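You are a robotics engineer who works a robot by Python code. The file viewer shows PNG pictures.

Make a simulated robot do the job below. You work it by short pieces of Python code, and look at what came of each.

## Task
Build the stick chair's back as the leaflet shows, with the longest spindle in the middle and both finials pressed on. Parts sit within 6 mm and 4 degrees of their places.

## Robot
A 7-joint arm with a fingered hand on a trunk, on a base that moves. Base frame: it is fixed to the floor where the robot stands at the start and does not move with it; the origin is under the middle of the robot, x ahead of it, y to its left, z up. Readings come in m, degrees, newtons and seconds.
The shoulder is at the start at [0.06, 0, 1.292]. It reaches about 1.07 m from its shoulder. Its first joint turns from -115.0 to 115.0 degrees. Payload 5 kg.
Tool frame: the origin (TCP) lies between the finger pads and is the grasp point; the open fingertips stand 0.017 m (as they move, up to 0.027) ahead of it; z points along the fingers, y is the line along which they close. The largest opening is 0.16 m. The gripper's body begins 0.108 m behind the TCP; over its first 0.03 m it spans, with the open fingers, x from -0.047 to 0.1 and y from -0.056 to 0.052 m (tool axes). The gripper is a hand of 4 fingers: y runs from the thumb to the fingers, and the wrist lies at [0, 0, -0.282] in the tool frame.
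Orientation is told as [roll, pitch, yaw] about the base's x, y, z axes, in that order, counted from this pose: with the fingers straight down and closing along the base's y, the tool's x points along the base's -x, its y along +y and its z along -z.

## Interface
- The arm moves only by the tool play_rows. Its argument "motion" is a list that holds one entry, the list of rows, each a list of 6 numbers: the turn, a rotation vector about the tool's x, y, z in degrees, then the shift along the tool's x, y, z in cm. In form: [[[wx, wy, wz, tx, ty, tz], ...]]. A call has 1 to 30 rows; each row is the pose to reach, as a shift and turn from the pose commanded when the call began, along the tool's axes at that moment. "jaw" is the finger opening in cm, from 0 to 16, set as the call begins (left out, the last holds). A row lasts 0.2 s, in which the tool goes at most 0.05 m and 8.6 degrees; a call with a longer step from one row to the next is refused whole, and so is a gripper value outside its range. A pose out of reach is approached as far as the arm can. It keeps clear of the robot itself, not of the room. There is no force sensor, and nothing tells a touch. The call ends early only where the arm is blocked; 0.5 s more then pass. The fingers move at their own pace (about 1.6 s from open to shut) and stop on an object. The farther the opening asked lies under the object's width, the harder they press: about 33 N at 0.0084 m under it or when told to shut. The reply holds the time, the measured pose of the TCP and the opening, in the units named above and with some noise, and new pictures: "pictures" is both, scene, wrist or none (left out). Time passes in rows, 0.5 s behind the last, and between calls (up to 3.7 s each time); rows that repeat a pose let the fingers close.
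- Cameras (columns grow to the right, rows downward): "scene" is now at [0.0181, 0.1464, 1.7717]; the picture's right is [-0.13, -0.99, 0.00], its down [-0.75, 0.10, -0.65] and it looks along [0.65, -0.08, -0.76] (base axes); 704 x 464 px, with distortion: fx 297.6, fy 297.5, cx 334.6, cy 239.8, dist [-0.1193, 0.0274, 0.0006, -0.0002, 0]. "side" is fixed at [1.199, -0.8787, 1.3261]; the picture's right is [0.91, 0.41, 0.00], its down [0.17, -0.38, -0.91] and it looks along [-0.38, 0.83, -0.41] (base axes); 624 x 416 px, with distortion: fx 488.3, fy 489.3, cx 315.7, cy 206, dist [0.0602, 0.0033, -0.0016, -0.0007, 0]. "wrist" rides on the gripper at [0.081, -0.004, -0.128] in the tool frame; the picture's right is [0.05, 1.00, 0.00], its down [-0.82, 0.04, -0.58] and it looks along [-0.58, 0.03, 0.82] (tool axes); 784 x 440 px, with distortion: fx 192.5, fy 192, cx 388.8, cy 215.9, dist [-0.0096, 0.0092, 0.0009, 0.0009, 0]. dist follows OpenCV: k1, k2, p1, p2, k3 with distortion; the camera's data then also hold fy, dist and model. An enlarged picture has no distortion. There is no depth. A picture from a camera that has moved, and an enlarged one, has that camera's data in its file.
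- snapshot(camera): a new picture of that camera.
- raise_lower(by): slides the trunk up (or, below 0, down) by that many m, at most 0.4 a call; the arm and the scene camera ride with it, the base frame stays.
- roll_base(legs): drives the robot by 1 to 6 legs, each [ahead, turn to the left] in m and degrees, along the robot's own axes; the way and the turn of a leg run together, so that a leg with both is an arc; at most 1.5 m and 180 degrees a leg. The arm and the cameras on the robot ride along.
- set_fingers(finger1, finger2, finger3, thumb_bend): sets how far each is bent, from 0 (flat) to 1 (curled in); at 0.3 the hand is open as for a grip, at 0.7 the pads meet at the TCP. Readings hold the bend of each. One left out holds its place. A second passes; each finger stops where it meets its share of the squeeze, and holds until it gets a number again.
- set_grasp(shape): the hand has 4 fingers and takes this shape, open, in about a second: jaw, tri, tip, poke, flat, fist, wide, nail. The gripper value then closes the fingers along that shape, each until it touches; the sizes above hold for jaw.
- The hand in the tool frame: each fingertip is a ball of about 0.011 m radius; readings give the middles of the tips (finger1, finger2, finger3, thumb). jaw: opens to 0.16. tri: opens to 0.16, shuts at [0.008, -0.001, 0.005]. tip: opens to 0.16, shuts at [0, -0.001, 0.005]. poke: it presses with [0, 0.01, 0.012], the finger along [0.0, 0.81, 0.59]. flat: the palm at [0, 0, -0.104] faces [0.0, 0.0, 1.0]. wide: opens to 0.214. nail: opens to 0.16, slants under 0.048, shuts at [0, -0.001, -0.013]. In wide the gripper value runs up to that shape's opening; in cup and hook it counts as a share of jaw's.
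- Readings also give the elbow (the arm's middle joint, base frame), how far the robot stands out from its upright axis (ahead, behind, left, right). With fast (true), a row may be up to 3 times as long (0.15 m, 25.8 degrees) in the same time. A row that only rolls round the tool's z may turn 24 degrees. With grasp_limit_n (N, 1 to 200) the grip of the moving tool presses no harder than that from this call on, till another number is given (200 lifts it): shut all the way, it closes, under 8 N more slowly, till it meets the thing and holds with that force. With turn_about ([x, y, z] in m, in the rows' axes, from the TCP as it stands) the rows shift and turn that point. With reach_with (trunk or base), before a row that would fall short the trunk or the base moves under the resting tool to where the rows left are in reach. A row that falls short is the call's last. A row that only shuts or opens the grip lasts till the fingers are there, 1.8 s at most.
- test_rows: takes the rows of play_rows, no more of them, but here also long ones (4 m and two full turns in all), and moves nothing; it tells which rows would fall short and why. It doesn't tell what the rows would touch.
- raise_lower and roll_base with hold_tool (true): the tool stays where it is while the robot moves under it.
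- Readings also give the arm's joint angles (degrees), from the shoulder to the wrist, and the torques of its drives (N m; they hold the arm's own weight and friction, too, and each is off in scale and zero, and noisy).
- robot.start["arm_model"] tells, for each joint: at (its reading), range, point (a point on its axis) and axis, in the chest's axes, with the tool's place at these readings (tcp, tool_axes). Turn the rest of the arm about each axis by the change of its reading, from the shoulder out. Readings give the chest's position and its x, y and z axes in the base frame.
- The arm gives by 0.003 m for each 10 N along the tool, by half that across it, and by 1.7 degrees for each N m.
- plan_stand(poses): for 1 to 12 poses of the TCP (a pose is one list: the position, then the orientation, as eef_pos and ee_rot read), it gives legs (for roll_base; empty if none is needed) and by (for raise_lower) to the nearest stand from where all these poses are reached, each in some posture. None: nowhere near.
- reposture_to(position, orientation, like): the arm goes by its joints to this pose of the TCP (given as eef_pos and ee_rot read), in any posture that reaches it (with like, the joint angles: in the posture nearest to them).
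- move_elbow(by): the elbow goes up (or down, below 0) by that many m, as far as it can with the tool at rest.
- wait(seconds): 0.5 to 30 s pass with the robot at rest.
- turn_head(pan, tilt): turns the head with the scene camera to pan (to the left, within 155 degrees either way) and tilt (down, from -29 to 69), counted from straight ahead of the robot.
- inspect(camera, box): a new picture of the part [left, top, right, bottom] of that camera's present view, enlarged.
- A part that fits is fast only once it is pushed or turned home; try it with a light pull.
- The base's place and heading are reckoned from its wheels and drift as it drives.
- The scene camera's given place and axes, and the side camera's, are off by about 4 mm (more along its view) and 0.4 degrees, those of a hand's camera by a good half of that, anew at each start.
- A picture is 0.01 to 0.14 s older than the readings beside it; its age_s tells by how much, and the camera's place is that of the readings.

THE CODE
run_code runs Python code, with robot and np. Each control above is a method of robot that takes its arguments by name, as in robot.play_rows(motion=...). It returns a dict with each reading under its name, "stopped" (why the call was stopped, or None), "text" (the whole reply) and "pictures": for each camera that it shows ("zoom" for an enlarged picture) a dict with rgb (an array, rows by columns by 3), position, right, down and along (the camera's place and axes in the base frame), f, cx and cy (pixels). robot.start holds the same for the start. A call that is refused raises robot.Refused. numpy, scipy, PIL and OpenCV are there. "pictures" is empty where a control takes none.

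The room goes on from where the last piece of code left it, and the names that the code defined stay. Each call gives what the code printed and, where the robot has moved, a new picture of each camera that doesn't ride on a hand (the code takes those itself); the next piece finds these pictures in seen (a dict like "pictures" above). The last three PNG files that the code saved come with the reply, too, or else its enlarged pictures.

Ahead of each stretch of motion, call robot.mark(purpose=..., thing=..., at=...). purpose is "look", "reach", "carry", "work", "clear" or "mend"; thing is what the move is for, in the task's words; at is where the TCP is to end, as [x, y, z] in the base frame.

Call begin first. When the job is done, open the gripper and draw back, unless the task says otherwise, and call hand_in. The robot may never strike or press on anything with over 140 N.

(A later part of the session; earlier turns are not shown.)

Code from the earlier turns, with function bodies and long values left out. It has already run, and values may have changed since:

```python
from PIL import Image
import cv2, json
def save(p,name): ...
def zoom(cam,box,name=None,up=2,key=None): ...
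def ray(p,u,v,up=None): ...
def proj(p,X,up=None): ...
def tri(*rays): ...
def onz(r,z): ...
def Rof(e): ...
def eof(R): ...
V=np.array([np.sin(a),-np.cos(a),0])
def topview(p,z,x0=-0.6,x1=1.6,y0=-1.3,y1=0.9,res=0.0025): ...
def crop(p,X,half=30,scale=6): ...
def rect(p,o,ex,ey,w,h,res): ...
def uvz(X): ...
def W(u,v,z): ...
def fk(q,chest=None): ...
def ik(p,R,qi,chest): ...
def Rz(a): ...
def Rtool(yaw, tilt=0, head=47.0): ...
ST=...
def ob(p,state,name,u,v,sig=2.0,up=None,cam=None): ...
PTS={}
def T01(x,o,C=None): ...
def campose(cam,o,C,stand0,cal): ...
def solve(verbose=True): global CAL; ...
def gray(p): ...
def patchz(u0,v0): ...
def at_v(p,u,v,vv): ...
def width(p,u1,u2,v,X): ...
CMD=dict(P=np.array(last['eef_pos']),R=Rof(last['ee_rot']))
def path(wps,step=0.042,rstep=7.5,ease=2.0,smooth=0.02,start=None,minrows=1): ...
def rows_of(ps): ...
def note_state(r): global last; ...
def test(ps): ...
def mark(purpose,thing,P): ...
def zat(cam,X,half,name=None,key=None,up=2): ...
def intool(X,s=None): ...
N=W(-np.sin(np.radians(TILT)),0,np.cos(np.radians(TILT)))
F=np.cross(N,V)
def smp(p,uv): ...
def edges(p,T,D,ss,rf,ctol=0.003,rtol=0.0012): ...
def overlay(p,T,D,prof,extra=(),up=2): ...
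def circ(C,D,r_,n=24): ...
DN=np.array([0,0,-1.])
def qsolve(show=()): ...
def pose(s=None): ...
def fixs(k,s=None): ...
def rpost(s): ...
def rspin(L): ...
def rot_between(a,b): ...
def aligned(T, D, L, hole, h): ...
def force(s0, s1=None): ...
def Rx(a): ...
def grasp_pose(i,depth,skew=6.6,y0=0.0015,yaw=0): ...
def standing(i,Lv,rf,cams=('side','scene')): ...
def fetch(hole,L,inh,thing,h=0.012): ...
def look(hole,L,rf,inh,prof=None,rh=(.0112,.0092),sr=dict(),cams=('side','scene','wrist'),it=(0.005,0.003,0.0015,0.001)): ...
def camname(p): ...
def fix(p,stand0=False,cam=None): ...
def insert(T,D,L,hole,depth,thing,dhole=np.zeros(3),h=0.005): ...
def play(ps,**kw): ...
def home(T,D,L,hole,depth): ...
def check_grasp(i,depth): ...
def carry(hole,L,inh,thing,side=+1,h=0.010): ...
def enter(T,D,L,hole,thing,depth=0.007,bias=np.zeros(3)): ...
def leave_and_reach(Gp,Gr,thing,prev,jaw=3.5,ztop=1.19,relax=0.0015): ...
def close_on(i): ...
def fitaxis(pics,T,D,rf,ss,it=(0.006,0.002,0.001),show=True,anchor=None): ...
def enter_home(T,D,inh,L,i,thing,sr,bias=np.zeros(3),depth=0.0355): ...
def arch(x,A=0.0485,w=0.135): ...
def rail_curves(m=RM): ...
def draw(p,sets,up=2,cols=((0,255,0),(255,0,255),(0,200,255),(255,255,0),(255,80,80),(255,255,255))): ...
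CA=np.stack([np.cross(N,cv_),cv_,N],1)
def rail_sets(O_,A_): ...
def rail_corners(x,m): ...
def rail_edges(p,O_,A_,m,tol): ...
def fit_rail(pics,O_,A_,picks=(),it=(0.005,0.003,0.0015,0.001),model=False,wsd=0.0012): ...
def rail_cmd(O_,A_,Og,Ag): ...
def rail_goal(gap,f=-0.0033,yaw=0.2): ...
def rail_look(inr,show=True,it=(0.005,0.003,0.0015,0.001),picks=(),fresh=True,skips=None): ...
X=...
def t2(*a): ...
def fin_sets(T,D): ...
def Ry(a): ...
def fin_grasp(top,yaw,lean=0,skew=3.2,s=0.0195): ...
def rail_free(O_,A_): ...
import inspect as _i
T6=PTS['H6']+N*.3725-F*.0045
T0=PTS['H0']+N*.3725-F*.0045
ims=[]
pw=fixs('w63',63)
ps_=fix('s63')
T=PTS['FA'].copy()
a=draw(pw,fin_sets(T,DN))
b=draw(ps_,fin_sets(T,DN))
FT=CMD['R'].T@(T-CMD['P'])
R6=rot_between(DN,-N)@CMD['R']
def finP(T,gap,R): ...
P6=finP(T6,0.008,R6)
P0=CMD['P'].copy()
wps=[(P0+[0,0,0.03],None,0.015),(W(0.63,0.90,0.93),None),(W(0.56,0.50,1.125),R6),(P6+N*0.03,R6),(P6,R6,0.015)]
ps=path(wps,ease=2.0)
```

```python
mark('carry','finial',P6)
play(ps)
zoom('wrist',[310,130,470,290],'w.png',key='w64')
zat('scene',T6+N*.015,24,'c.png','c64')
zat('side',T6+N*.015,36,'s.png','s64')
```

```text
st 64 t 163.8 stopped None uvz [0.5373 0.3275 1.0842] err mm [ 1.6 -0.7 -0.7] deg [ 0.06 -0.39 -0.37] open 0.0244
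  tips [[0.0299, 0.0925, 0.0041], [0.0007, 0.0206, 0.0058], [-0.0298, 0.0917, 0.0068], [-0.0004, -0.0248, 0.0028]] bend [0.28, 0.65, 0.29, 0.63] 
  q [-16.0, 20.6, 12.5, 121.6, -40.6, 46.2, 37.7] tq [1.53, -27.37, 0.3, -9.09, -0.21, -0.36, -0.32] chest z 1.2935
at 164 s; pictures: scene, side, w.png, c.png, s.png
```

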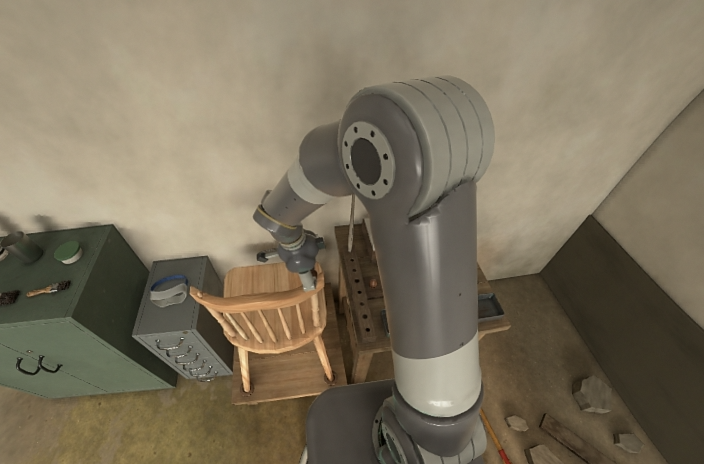

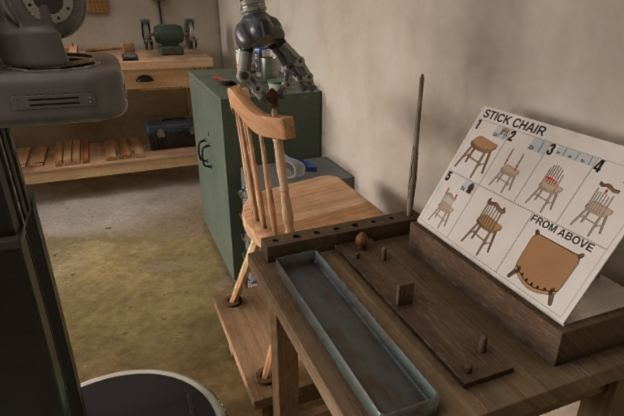

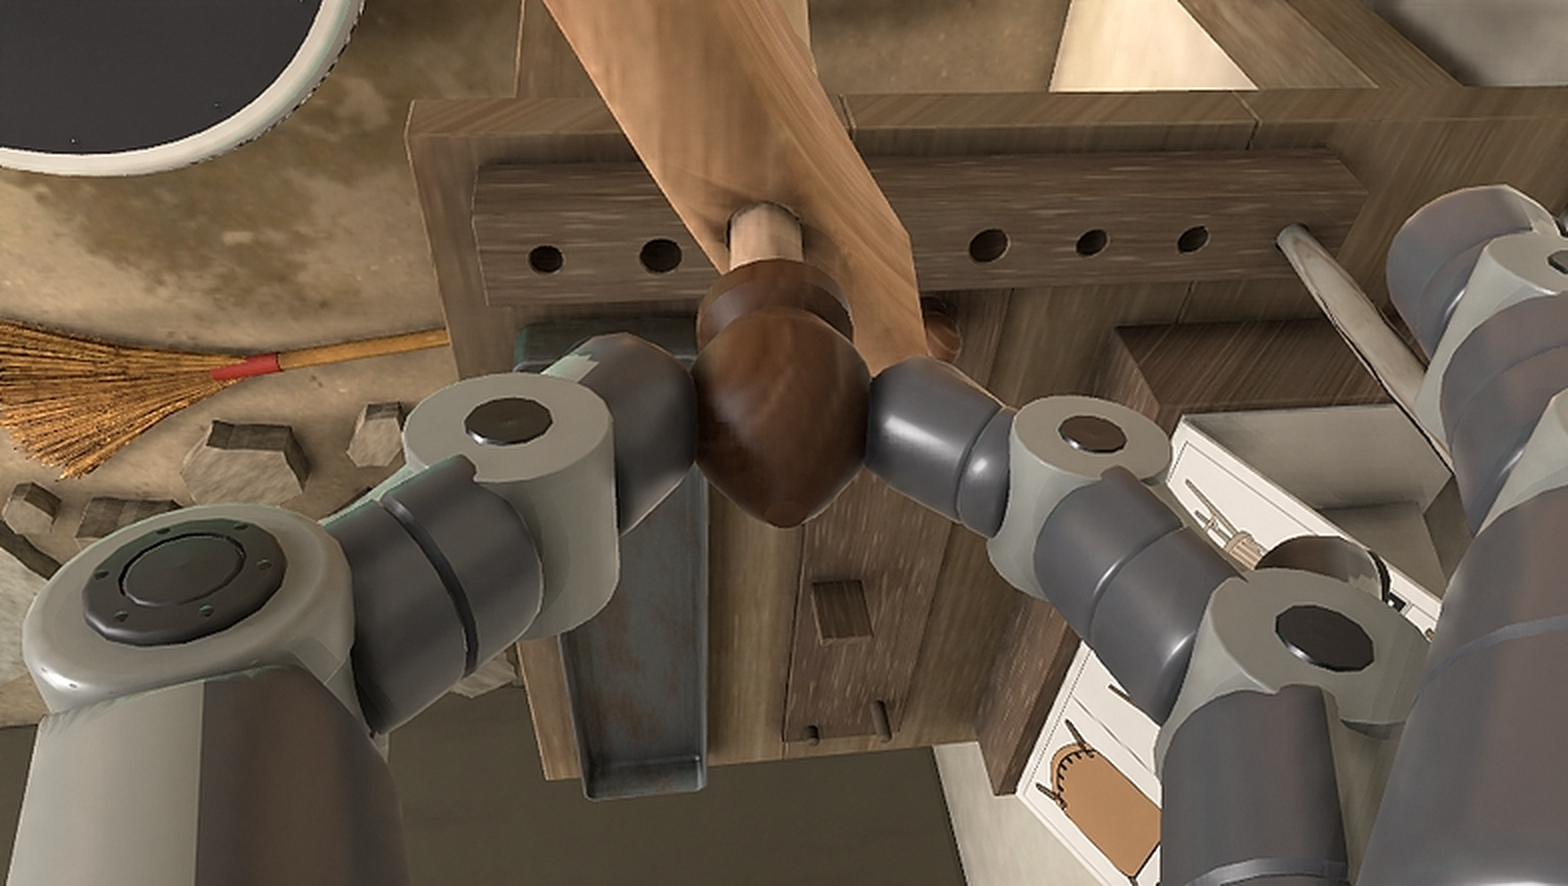

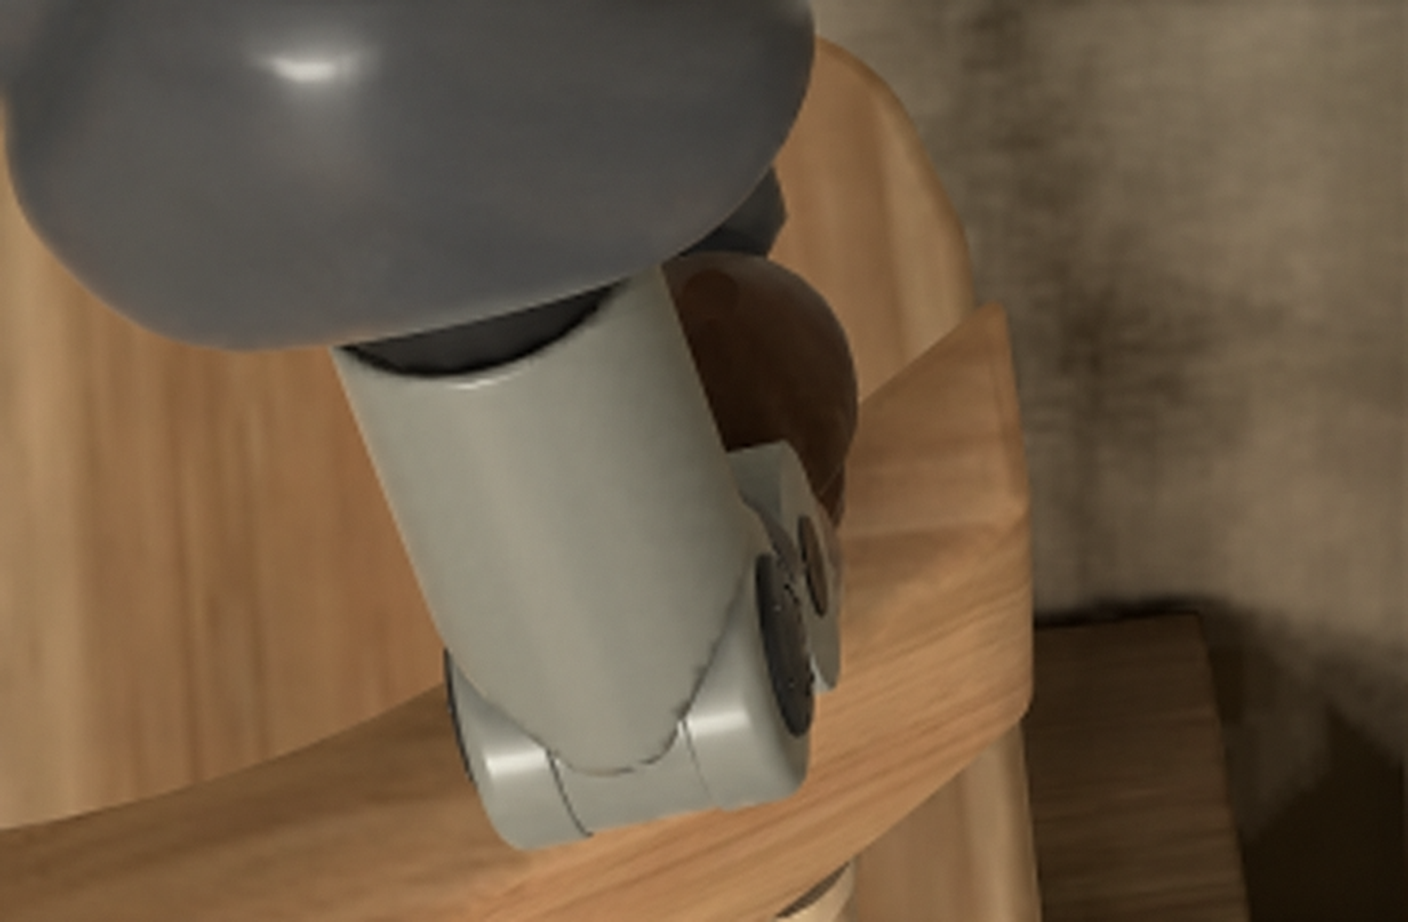

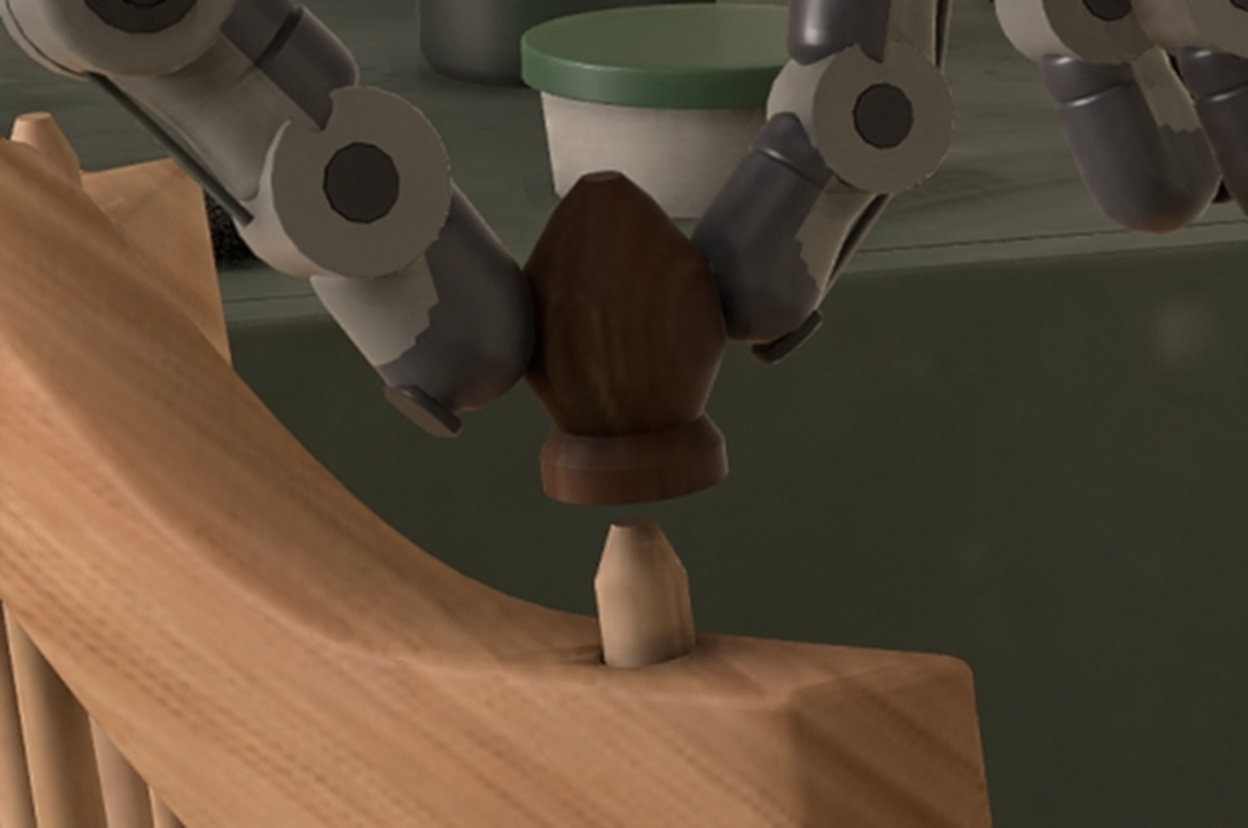

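```python
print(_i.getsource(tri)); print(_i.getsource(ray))
s=fix('s64'); c=fix('c64'); w=fixs('w64',64)
Tp=CMD['P']+CMD['R']@FT
print('pred',((Tp-T6)@CA*1000).round(1))
X=tri([ray(s,599,176),ray(c,711,293)]) if True else None
print(X)
```

```text
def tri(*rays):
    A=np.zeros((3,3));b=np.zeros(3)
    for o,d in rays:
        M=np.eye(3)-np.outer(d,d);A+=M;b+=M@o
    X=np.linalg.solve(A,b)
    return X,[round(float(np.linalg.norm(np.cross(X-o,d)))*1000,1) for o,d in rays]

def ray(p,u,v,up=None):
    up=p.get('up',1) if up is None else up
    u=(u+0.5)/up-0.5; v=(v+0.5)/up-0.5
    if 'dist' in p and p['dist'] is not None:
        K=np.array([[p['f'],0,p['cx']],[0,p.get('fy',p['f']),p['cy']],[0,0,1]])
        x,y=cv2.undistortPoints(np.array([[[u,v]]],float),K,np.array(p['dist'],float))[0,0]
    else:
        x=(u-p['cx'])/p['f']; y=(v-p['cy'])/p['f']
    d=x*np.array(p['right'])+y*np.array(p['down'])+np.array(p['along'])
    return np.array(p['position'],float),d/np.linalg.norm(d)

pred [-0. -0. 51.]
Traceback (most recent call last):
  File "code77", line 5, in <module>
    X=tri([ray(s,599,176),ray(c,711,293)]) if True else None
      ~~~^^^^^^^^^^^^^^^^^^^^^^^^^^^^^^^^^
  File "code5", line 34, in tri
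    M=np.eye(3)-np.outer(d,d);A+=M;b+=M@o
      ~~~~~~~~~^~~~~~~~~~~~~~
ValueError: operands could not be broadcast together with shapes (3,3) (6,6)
at 164 s; pictures: none, as the robot has not moved
```

```python
X,e=tri(ray(s,599,176),ray(c,711,293)); print(((X-T6)@CA*1000).round(1),e)
Bq=at_v(s,635,484,uvz(X)[1]) if False else None
def plane(p,u,v,X0,n):
    o,d=ray(p,u,v); return o+d*((X0-o)@n/(d@n))
B=plane(s,635,484,X,V); print('base',((B-T6)@CA*1000).round(1),'tenon tip',((plane(s,633,522,T6,V)-T6)@CA*1000).round(1), 'tenon foot',((plane(s,648,657,T6,V)-T6)@CA*1000).round(1))
D=B-X; D/=np.linalg.norm(D); print(np.degrees(D@CA))
ten=[np.vstack([circ(T6-N*s_,N,r,24) for s_,r in ((0,0.0035),(0.02,0.0064))])]
a=draw(w,fin_sets(X,-N)+ten); b=draw(s,fin_sets(X,-N)+ten); cc=draw(c,fin_sets(X,-N)+ten)
Image.fromarray(np.hstack([a[100:700,550:1050],b[120:720,400:900],cc[100:700,500:1000]])).save('a.png')
```

```text
[ 1.1  1.1 48.6] [0.4, 0.4]
base [0.6 1.1 5.2] tenon tip [-0.  -0.  -0.4] tenon foot [ -0.2  -0.  -19.9]
[ -0.639   -0.0025 -57.2922]
at 164 s; pictures: a.png
```

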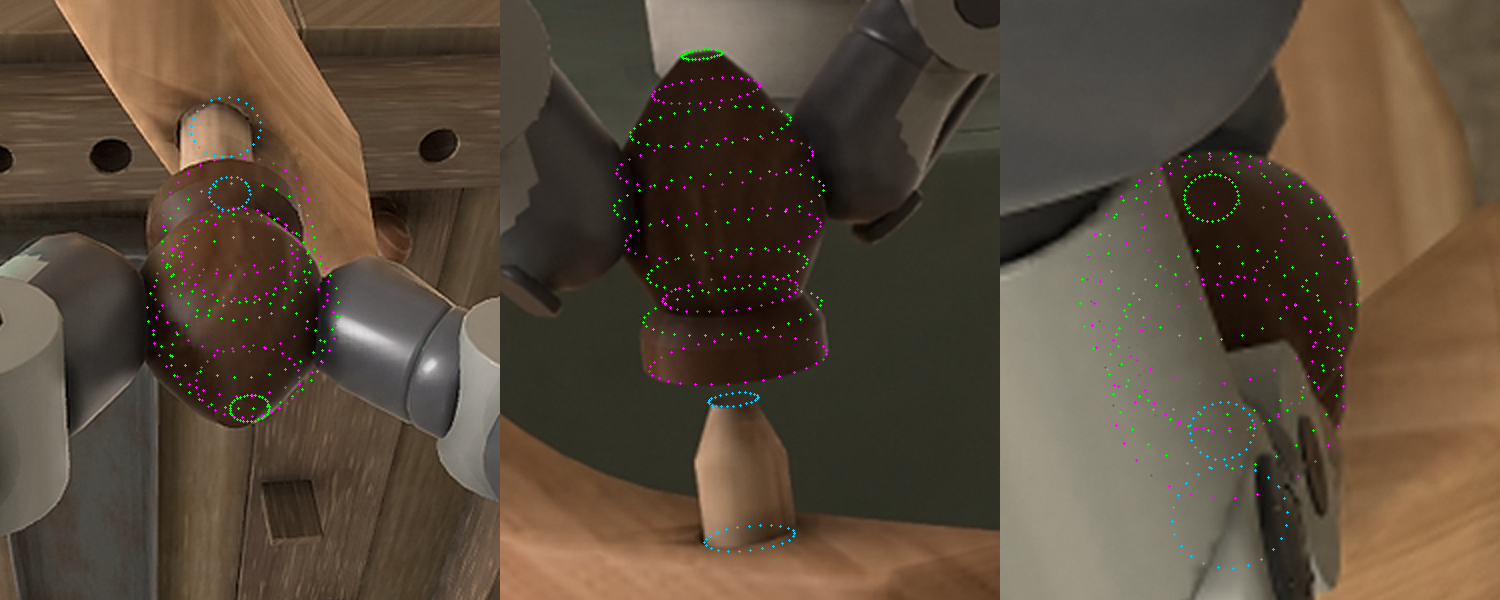

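```python
P=CMD['P'].copy(); Pc=P-V*0.001-F*0.0003
mark('work','finial',Pc-N*0.026)
ps=path([(Pc-N*0.003,None,0.004),(Pc-N*0.018,None,0.005)],ease=1.0)
play(ps); force(64)
zoom('wrist',[310,130,470,290],'w.png',key='w65')
zat('side',T6+N*.015,36,'s.png','s65')
```

```text
st 65 t 165.2 stopped None uvz [0.5367 0.3266 1.0668] err mm [-0.3 -0.6 -0.1] deg [ 0.06 -0.39 -0.37] open 0.0244
  tips [[0.0302, 0.0939, 0.0042], [0.0007, 0.0206, 0.0058], [-0.0299, 0.0927, 0.0051], [-0.0004, -0.0248, 0.0028]] bend [0.28, 0.65, 0.28, 0.63] 
  q [-16.8, 22.8, 11.7, 121.8, -41.6, 43.7, 40.2] tq [1.35, -27.66, 0.37, -8.7, -0.26, -0.34, -0.24] chest z 1.2935
  give f,v,n mm [-1.8  0.1  0.7] dtq [-0.18 -0.29  0.07  0.39 -0.05  0.02  0.08]
at 165 s; pictures: scene, side, w.png, s.png
```

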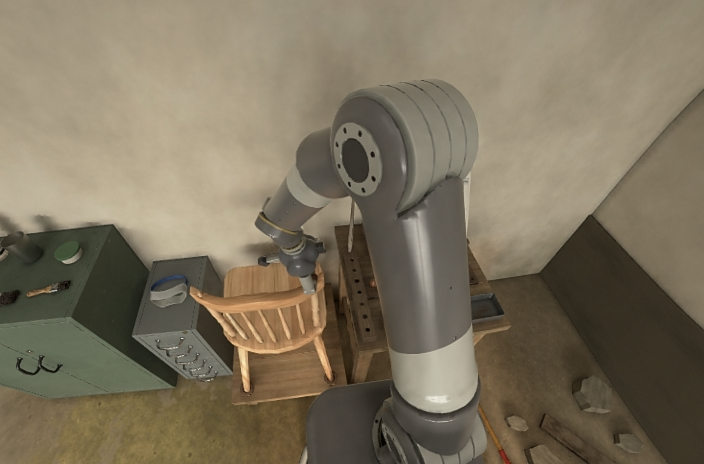

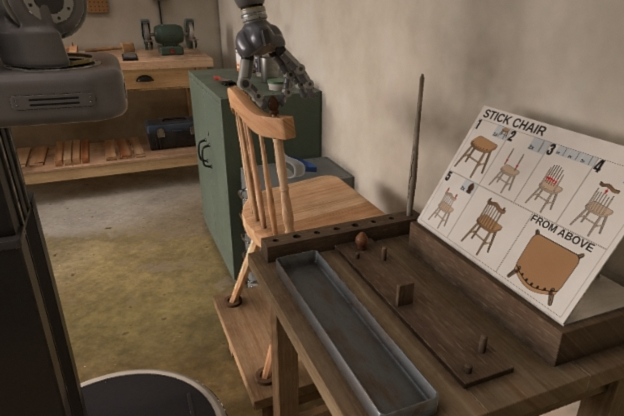

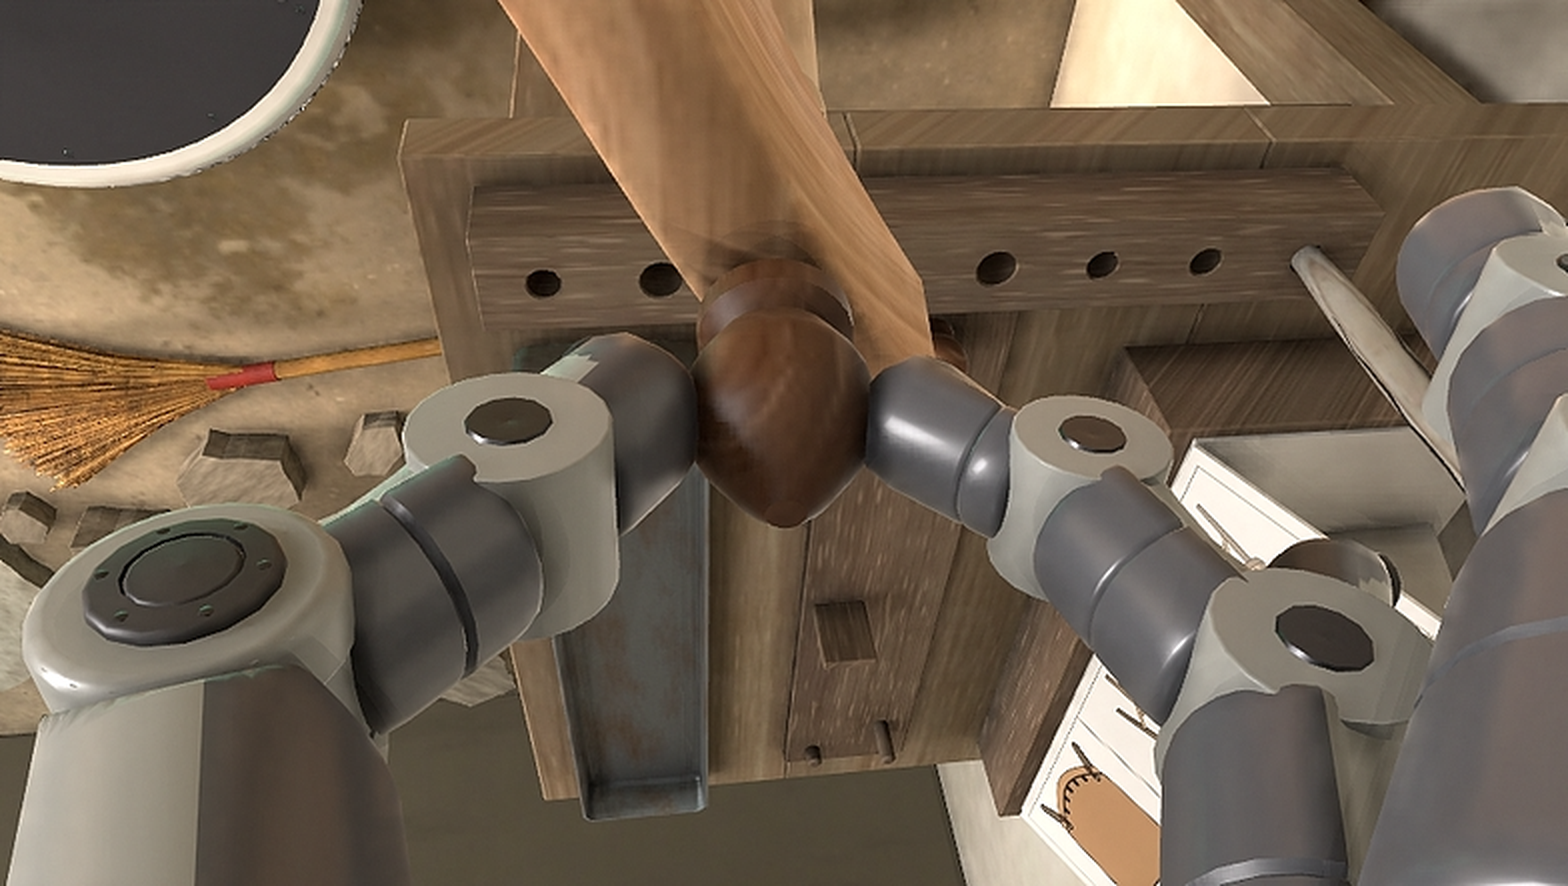

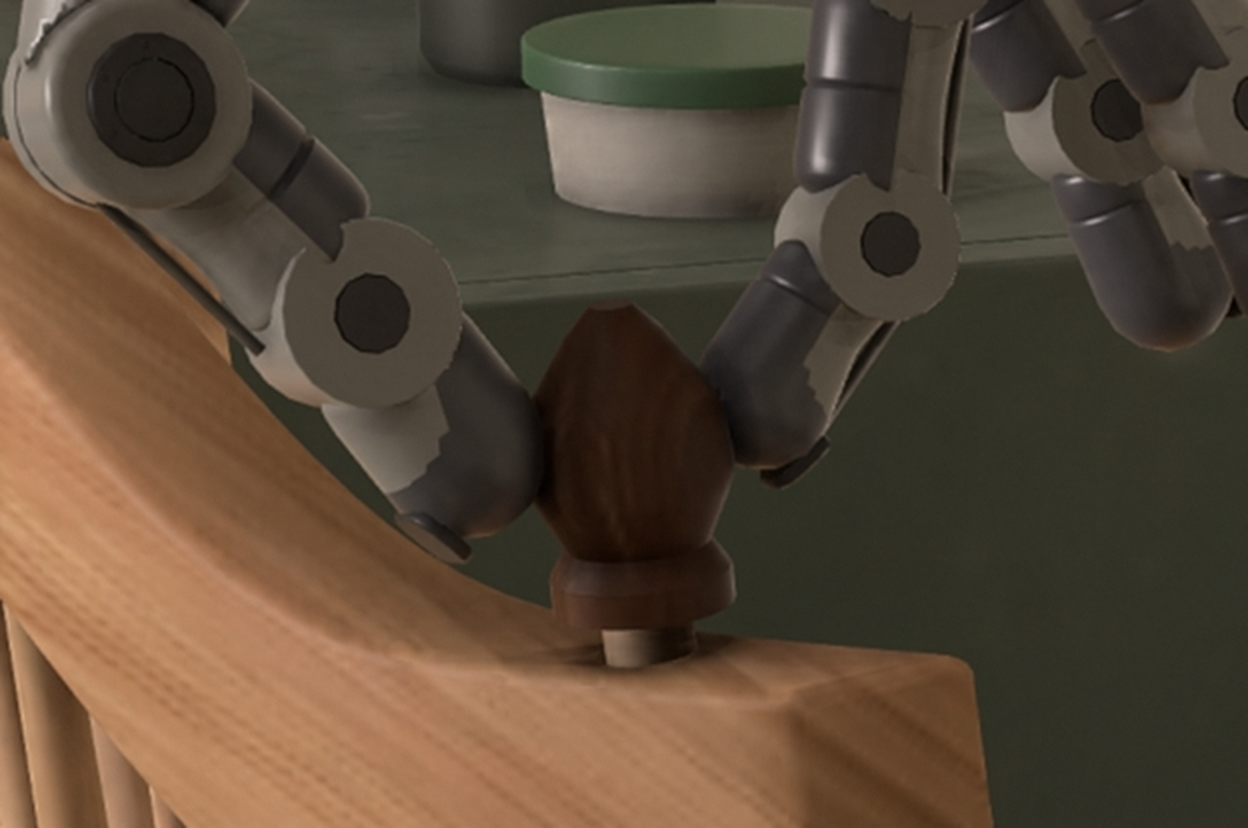

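```python
P=CMD['P'].copy()
ps=path([(P-N*0.004+F*0.003,None,0.004),(P-N*0.0115+F*0.003,None,0.003)],ease=1.0)
play(ps); force(65)
zoom('wrist',[310,130,470,290],'w.png',key='w66')
zat('side',T6+N*.015,36,'s.png','s66')
```

```text
st 66 t 166.7 stopped None uvz [0.542  0.3262 1.0587] err mm [ 0.9 -1.   3. ] deg [ 0.06 -0.19 -0.23] open 0.0246
  tips [[0.0302, 0.0939, 0.0042], [0.0007, 0.0206, 0.0058], [-0.0303, 0.0959, 0.0046], [-0.0002, -0.0239, 0.0033]] bend [0.28, 0.65, 0.27, 0.63] 
  q [-17.1, 24.1, 11.2, 121.2, -42.1, 42.8, 41.1] tq [1.57, -22.75, 0.13, -5.92, -0.06, -0.64, -0.26] chest z 1.2936
  give f,v,n mm [ 1.5 -0.4  3. ] dtq [ 0.22  4.91 -0.24  2.78  0.2  -0.3  -0.02]
at 167 s; pictures: scene, side, w.png, s.png
```

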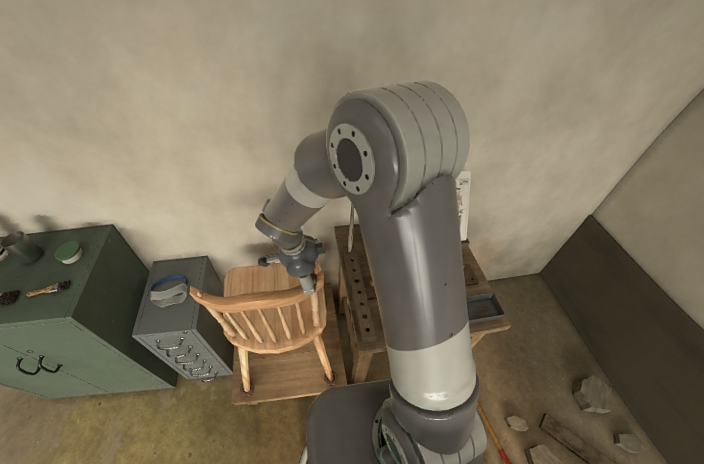

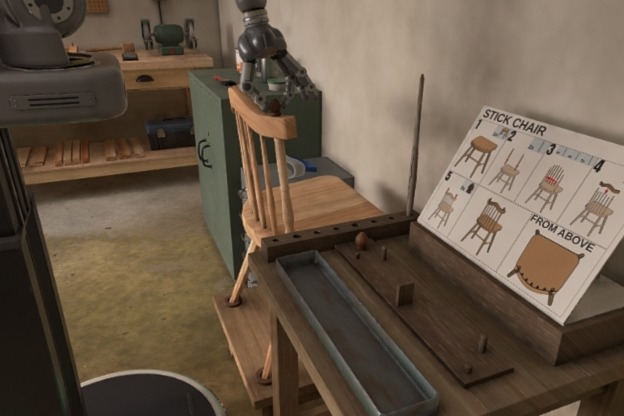

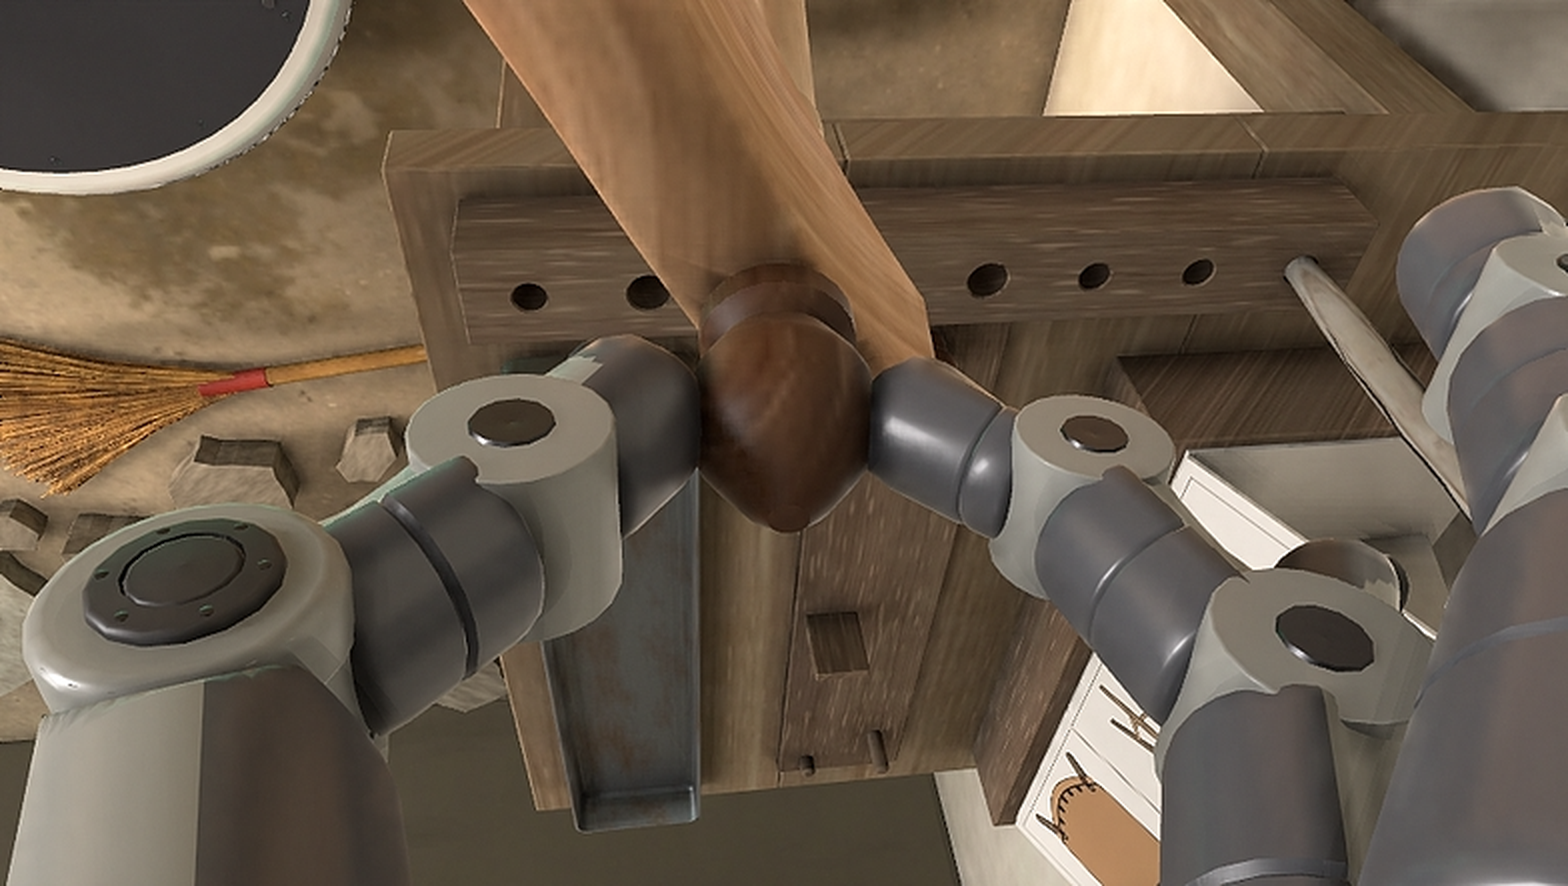

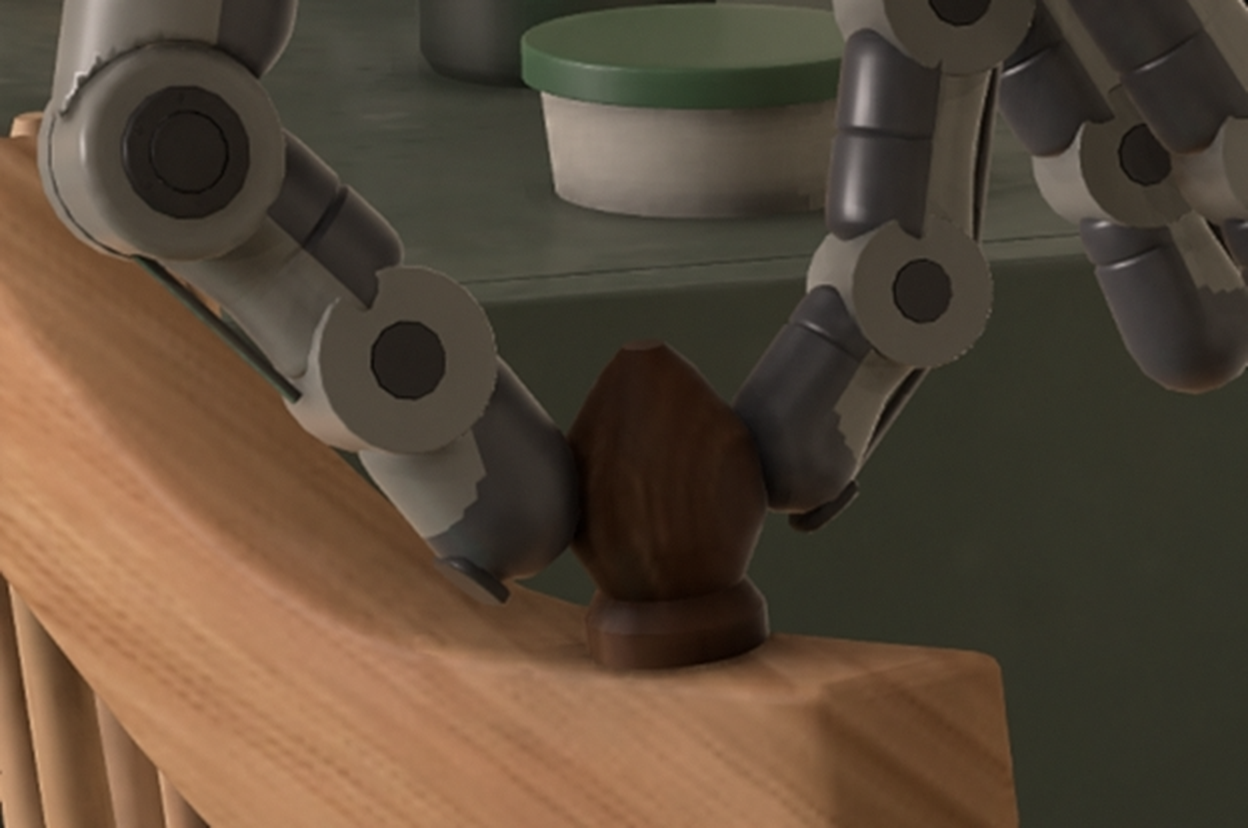

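```python
s=fix('s66')
print('top',((plane(s,642,345,T6,V)-T6)@CA*1000).round(1)); s5=fix('s65'); print('top65',((plane(s5,609,305,T6,V)-T6)@CA*1000).round(1))
zat('side',T6-N*.015+F*.003,18,'s.png','s66b')
zoom('scene',[372,212,432,252],'c.png')
r=zoom('side',[420,185,485,235],'l.png')
```

```text
top [ 4.3  0.  24. ]
top65 [ 0.2  0.  30.3]
at 167 s; pictures: s.png, c.png, l.png
```

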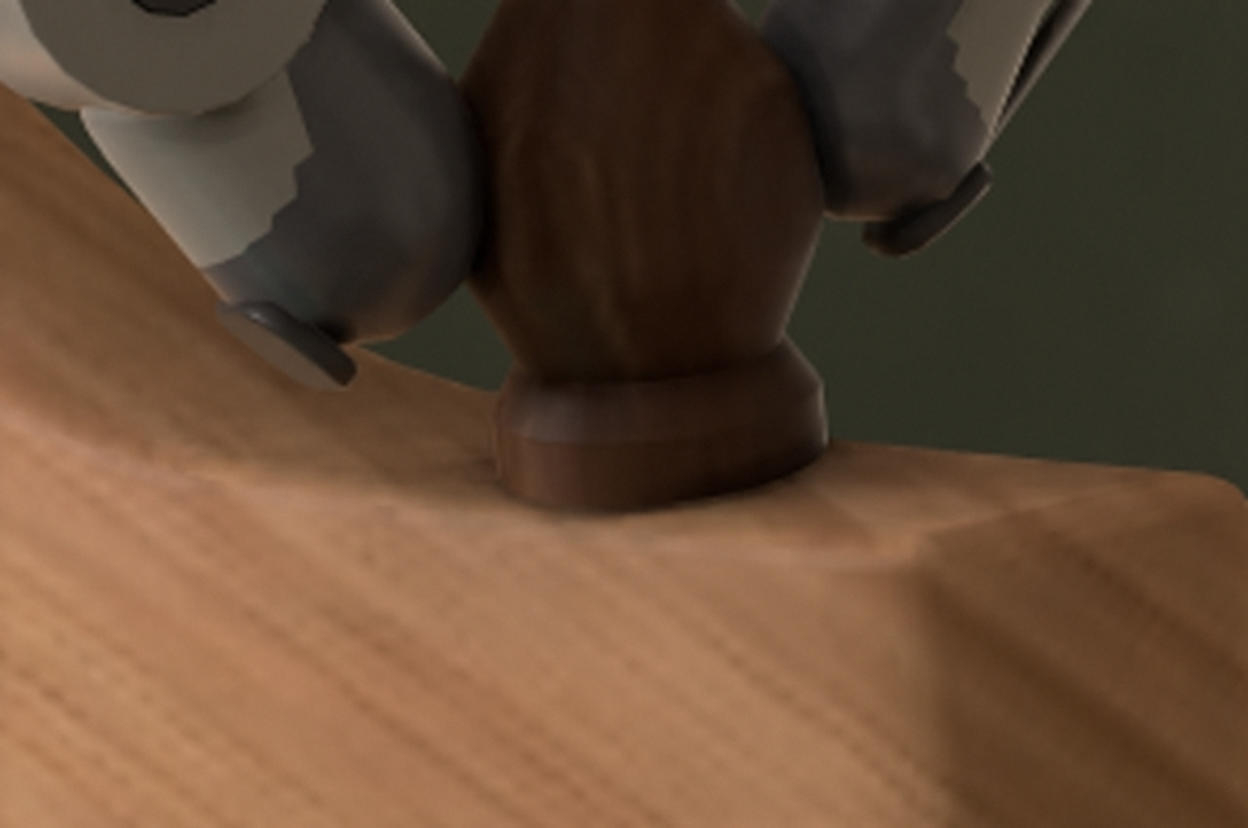

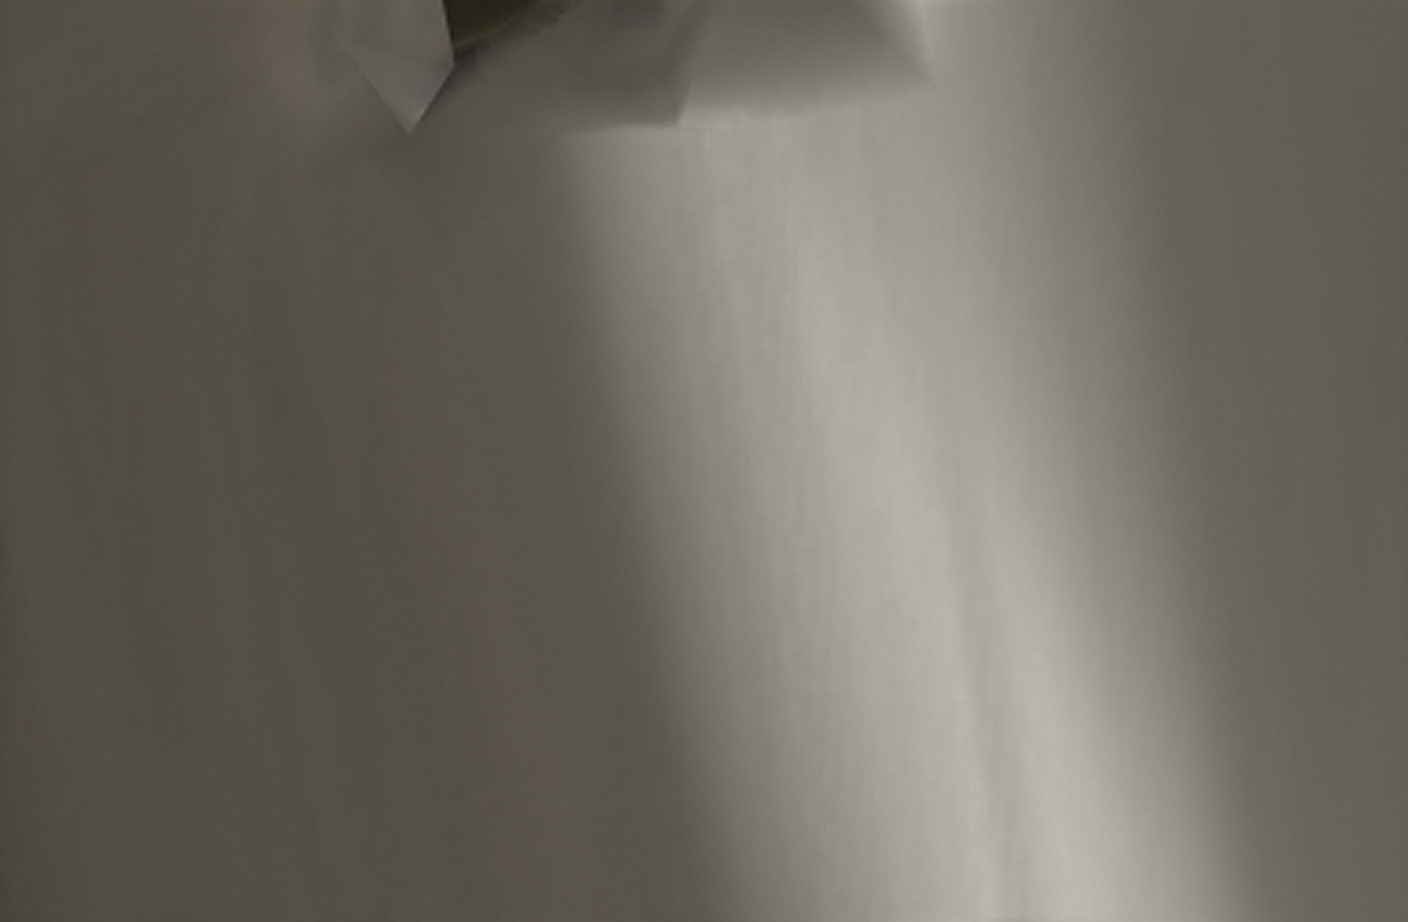

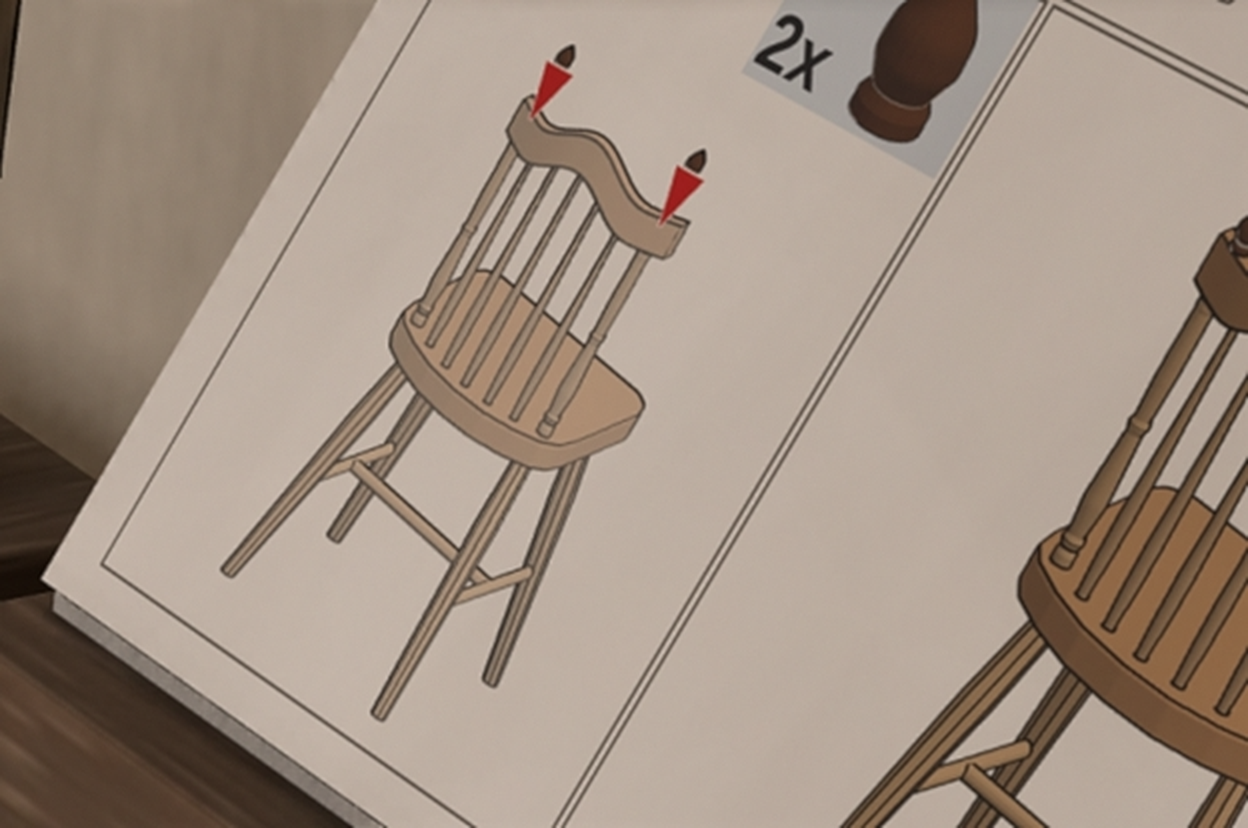

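```python
P=CMD['P'].copy()
ps=path([(P-N*0.007,None,0.003)],ease=0.5)
play(ps); force(65)
zoom('wrist',[310,130,470,290],'w.png',key='w67')
zat('side',T6+N*.015,36,'s.png','s67')
```

```text
st 67 t 167.5 stopped None uvz [0.5416 0.3258 1.0585] err mm [-0.1 -1.4  9.7] deg [ 0.05  0.1  -0.27] open 0.0253
  tips [[0.0302, 0.0939, 0.0042], [0.0, 0.0208, 0.0045], [-0.0303, 0.0959, 0.0046], [0.0002, -0.0227, 0.0032]] bend [0.28, 0.65, 0.27, 0.63] 
  q [-17.3, 24.3, 11.0, 121.2, -42.4, 42.4, 41.6] tq [1.17, -12.0, 0.13, -2.74, 0.32, -1.06, -0.31] chest z 1.2938
  give f,v,n mm [ 1.1 -0.7  9.8] dtq [-0.18 15.66 -0.24  5.96  0.58 -0.72 -0.07]
at 168 s; pictures: scene, side, w.png, s.png
```

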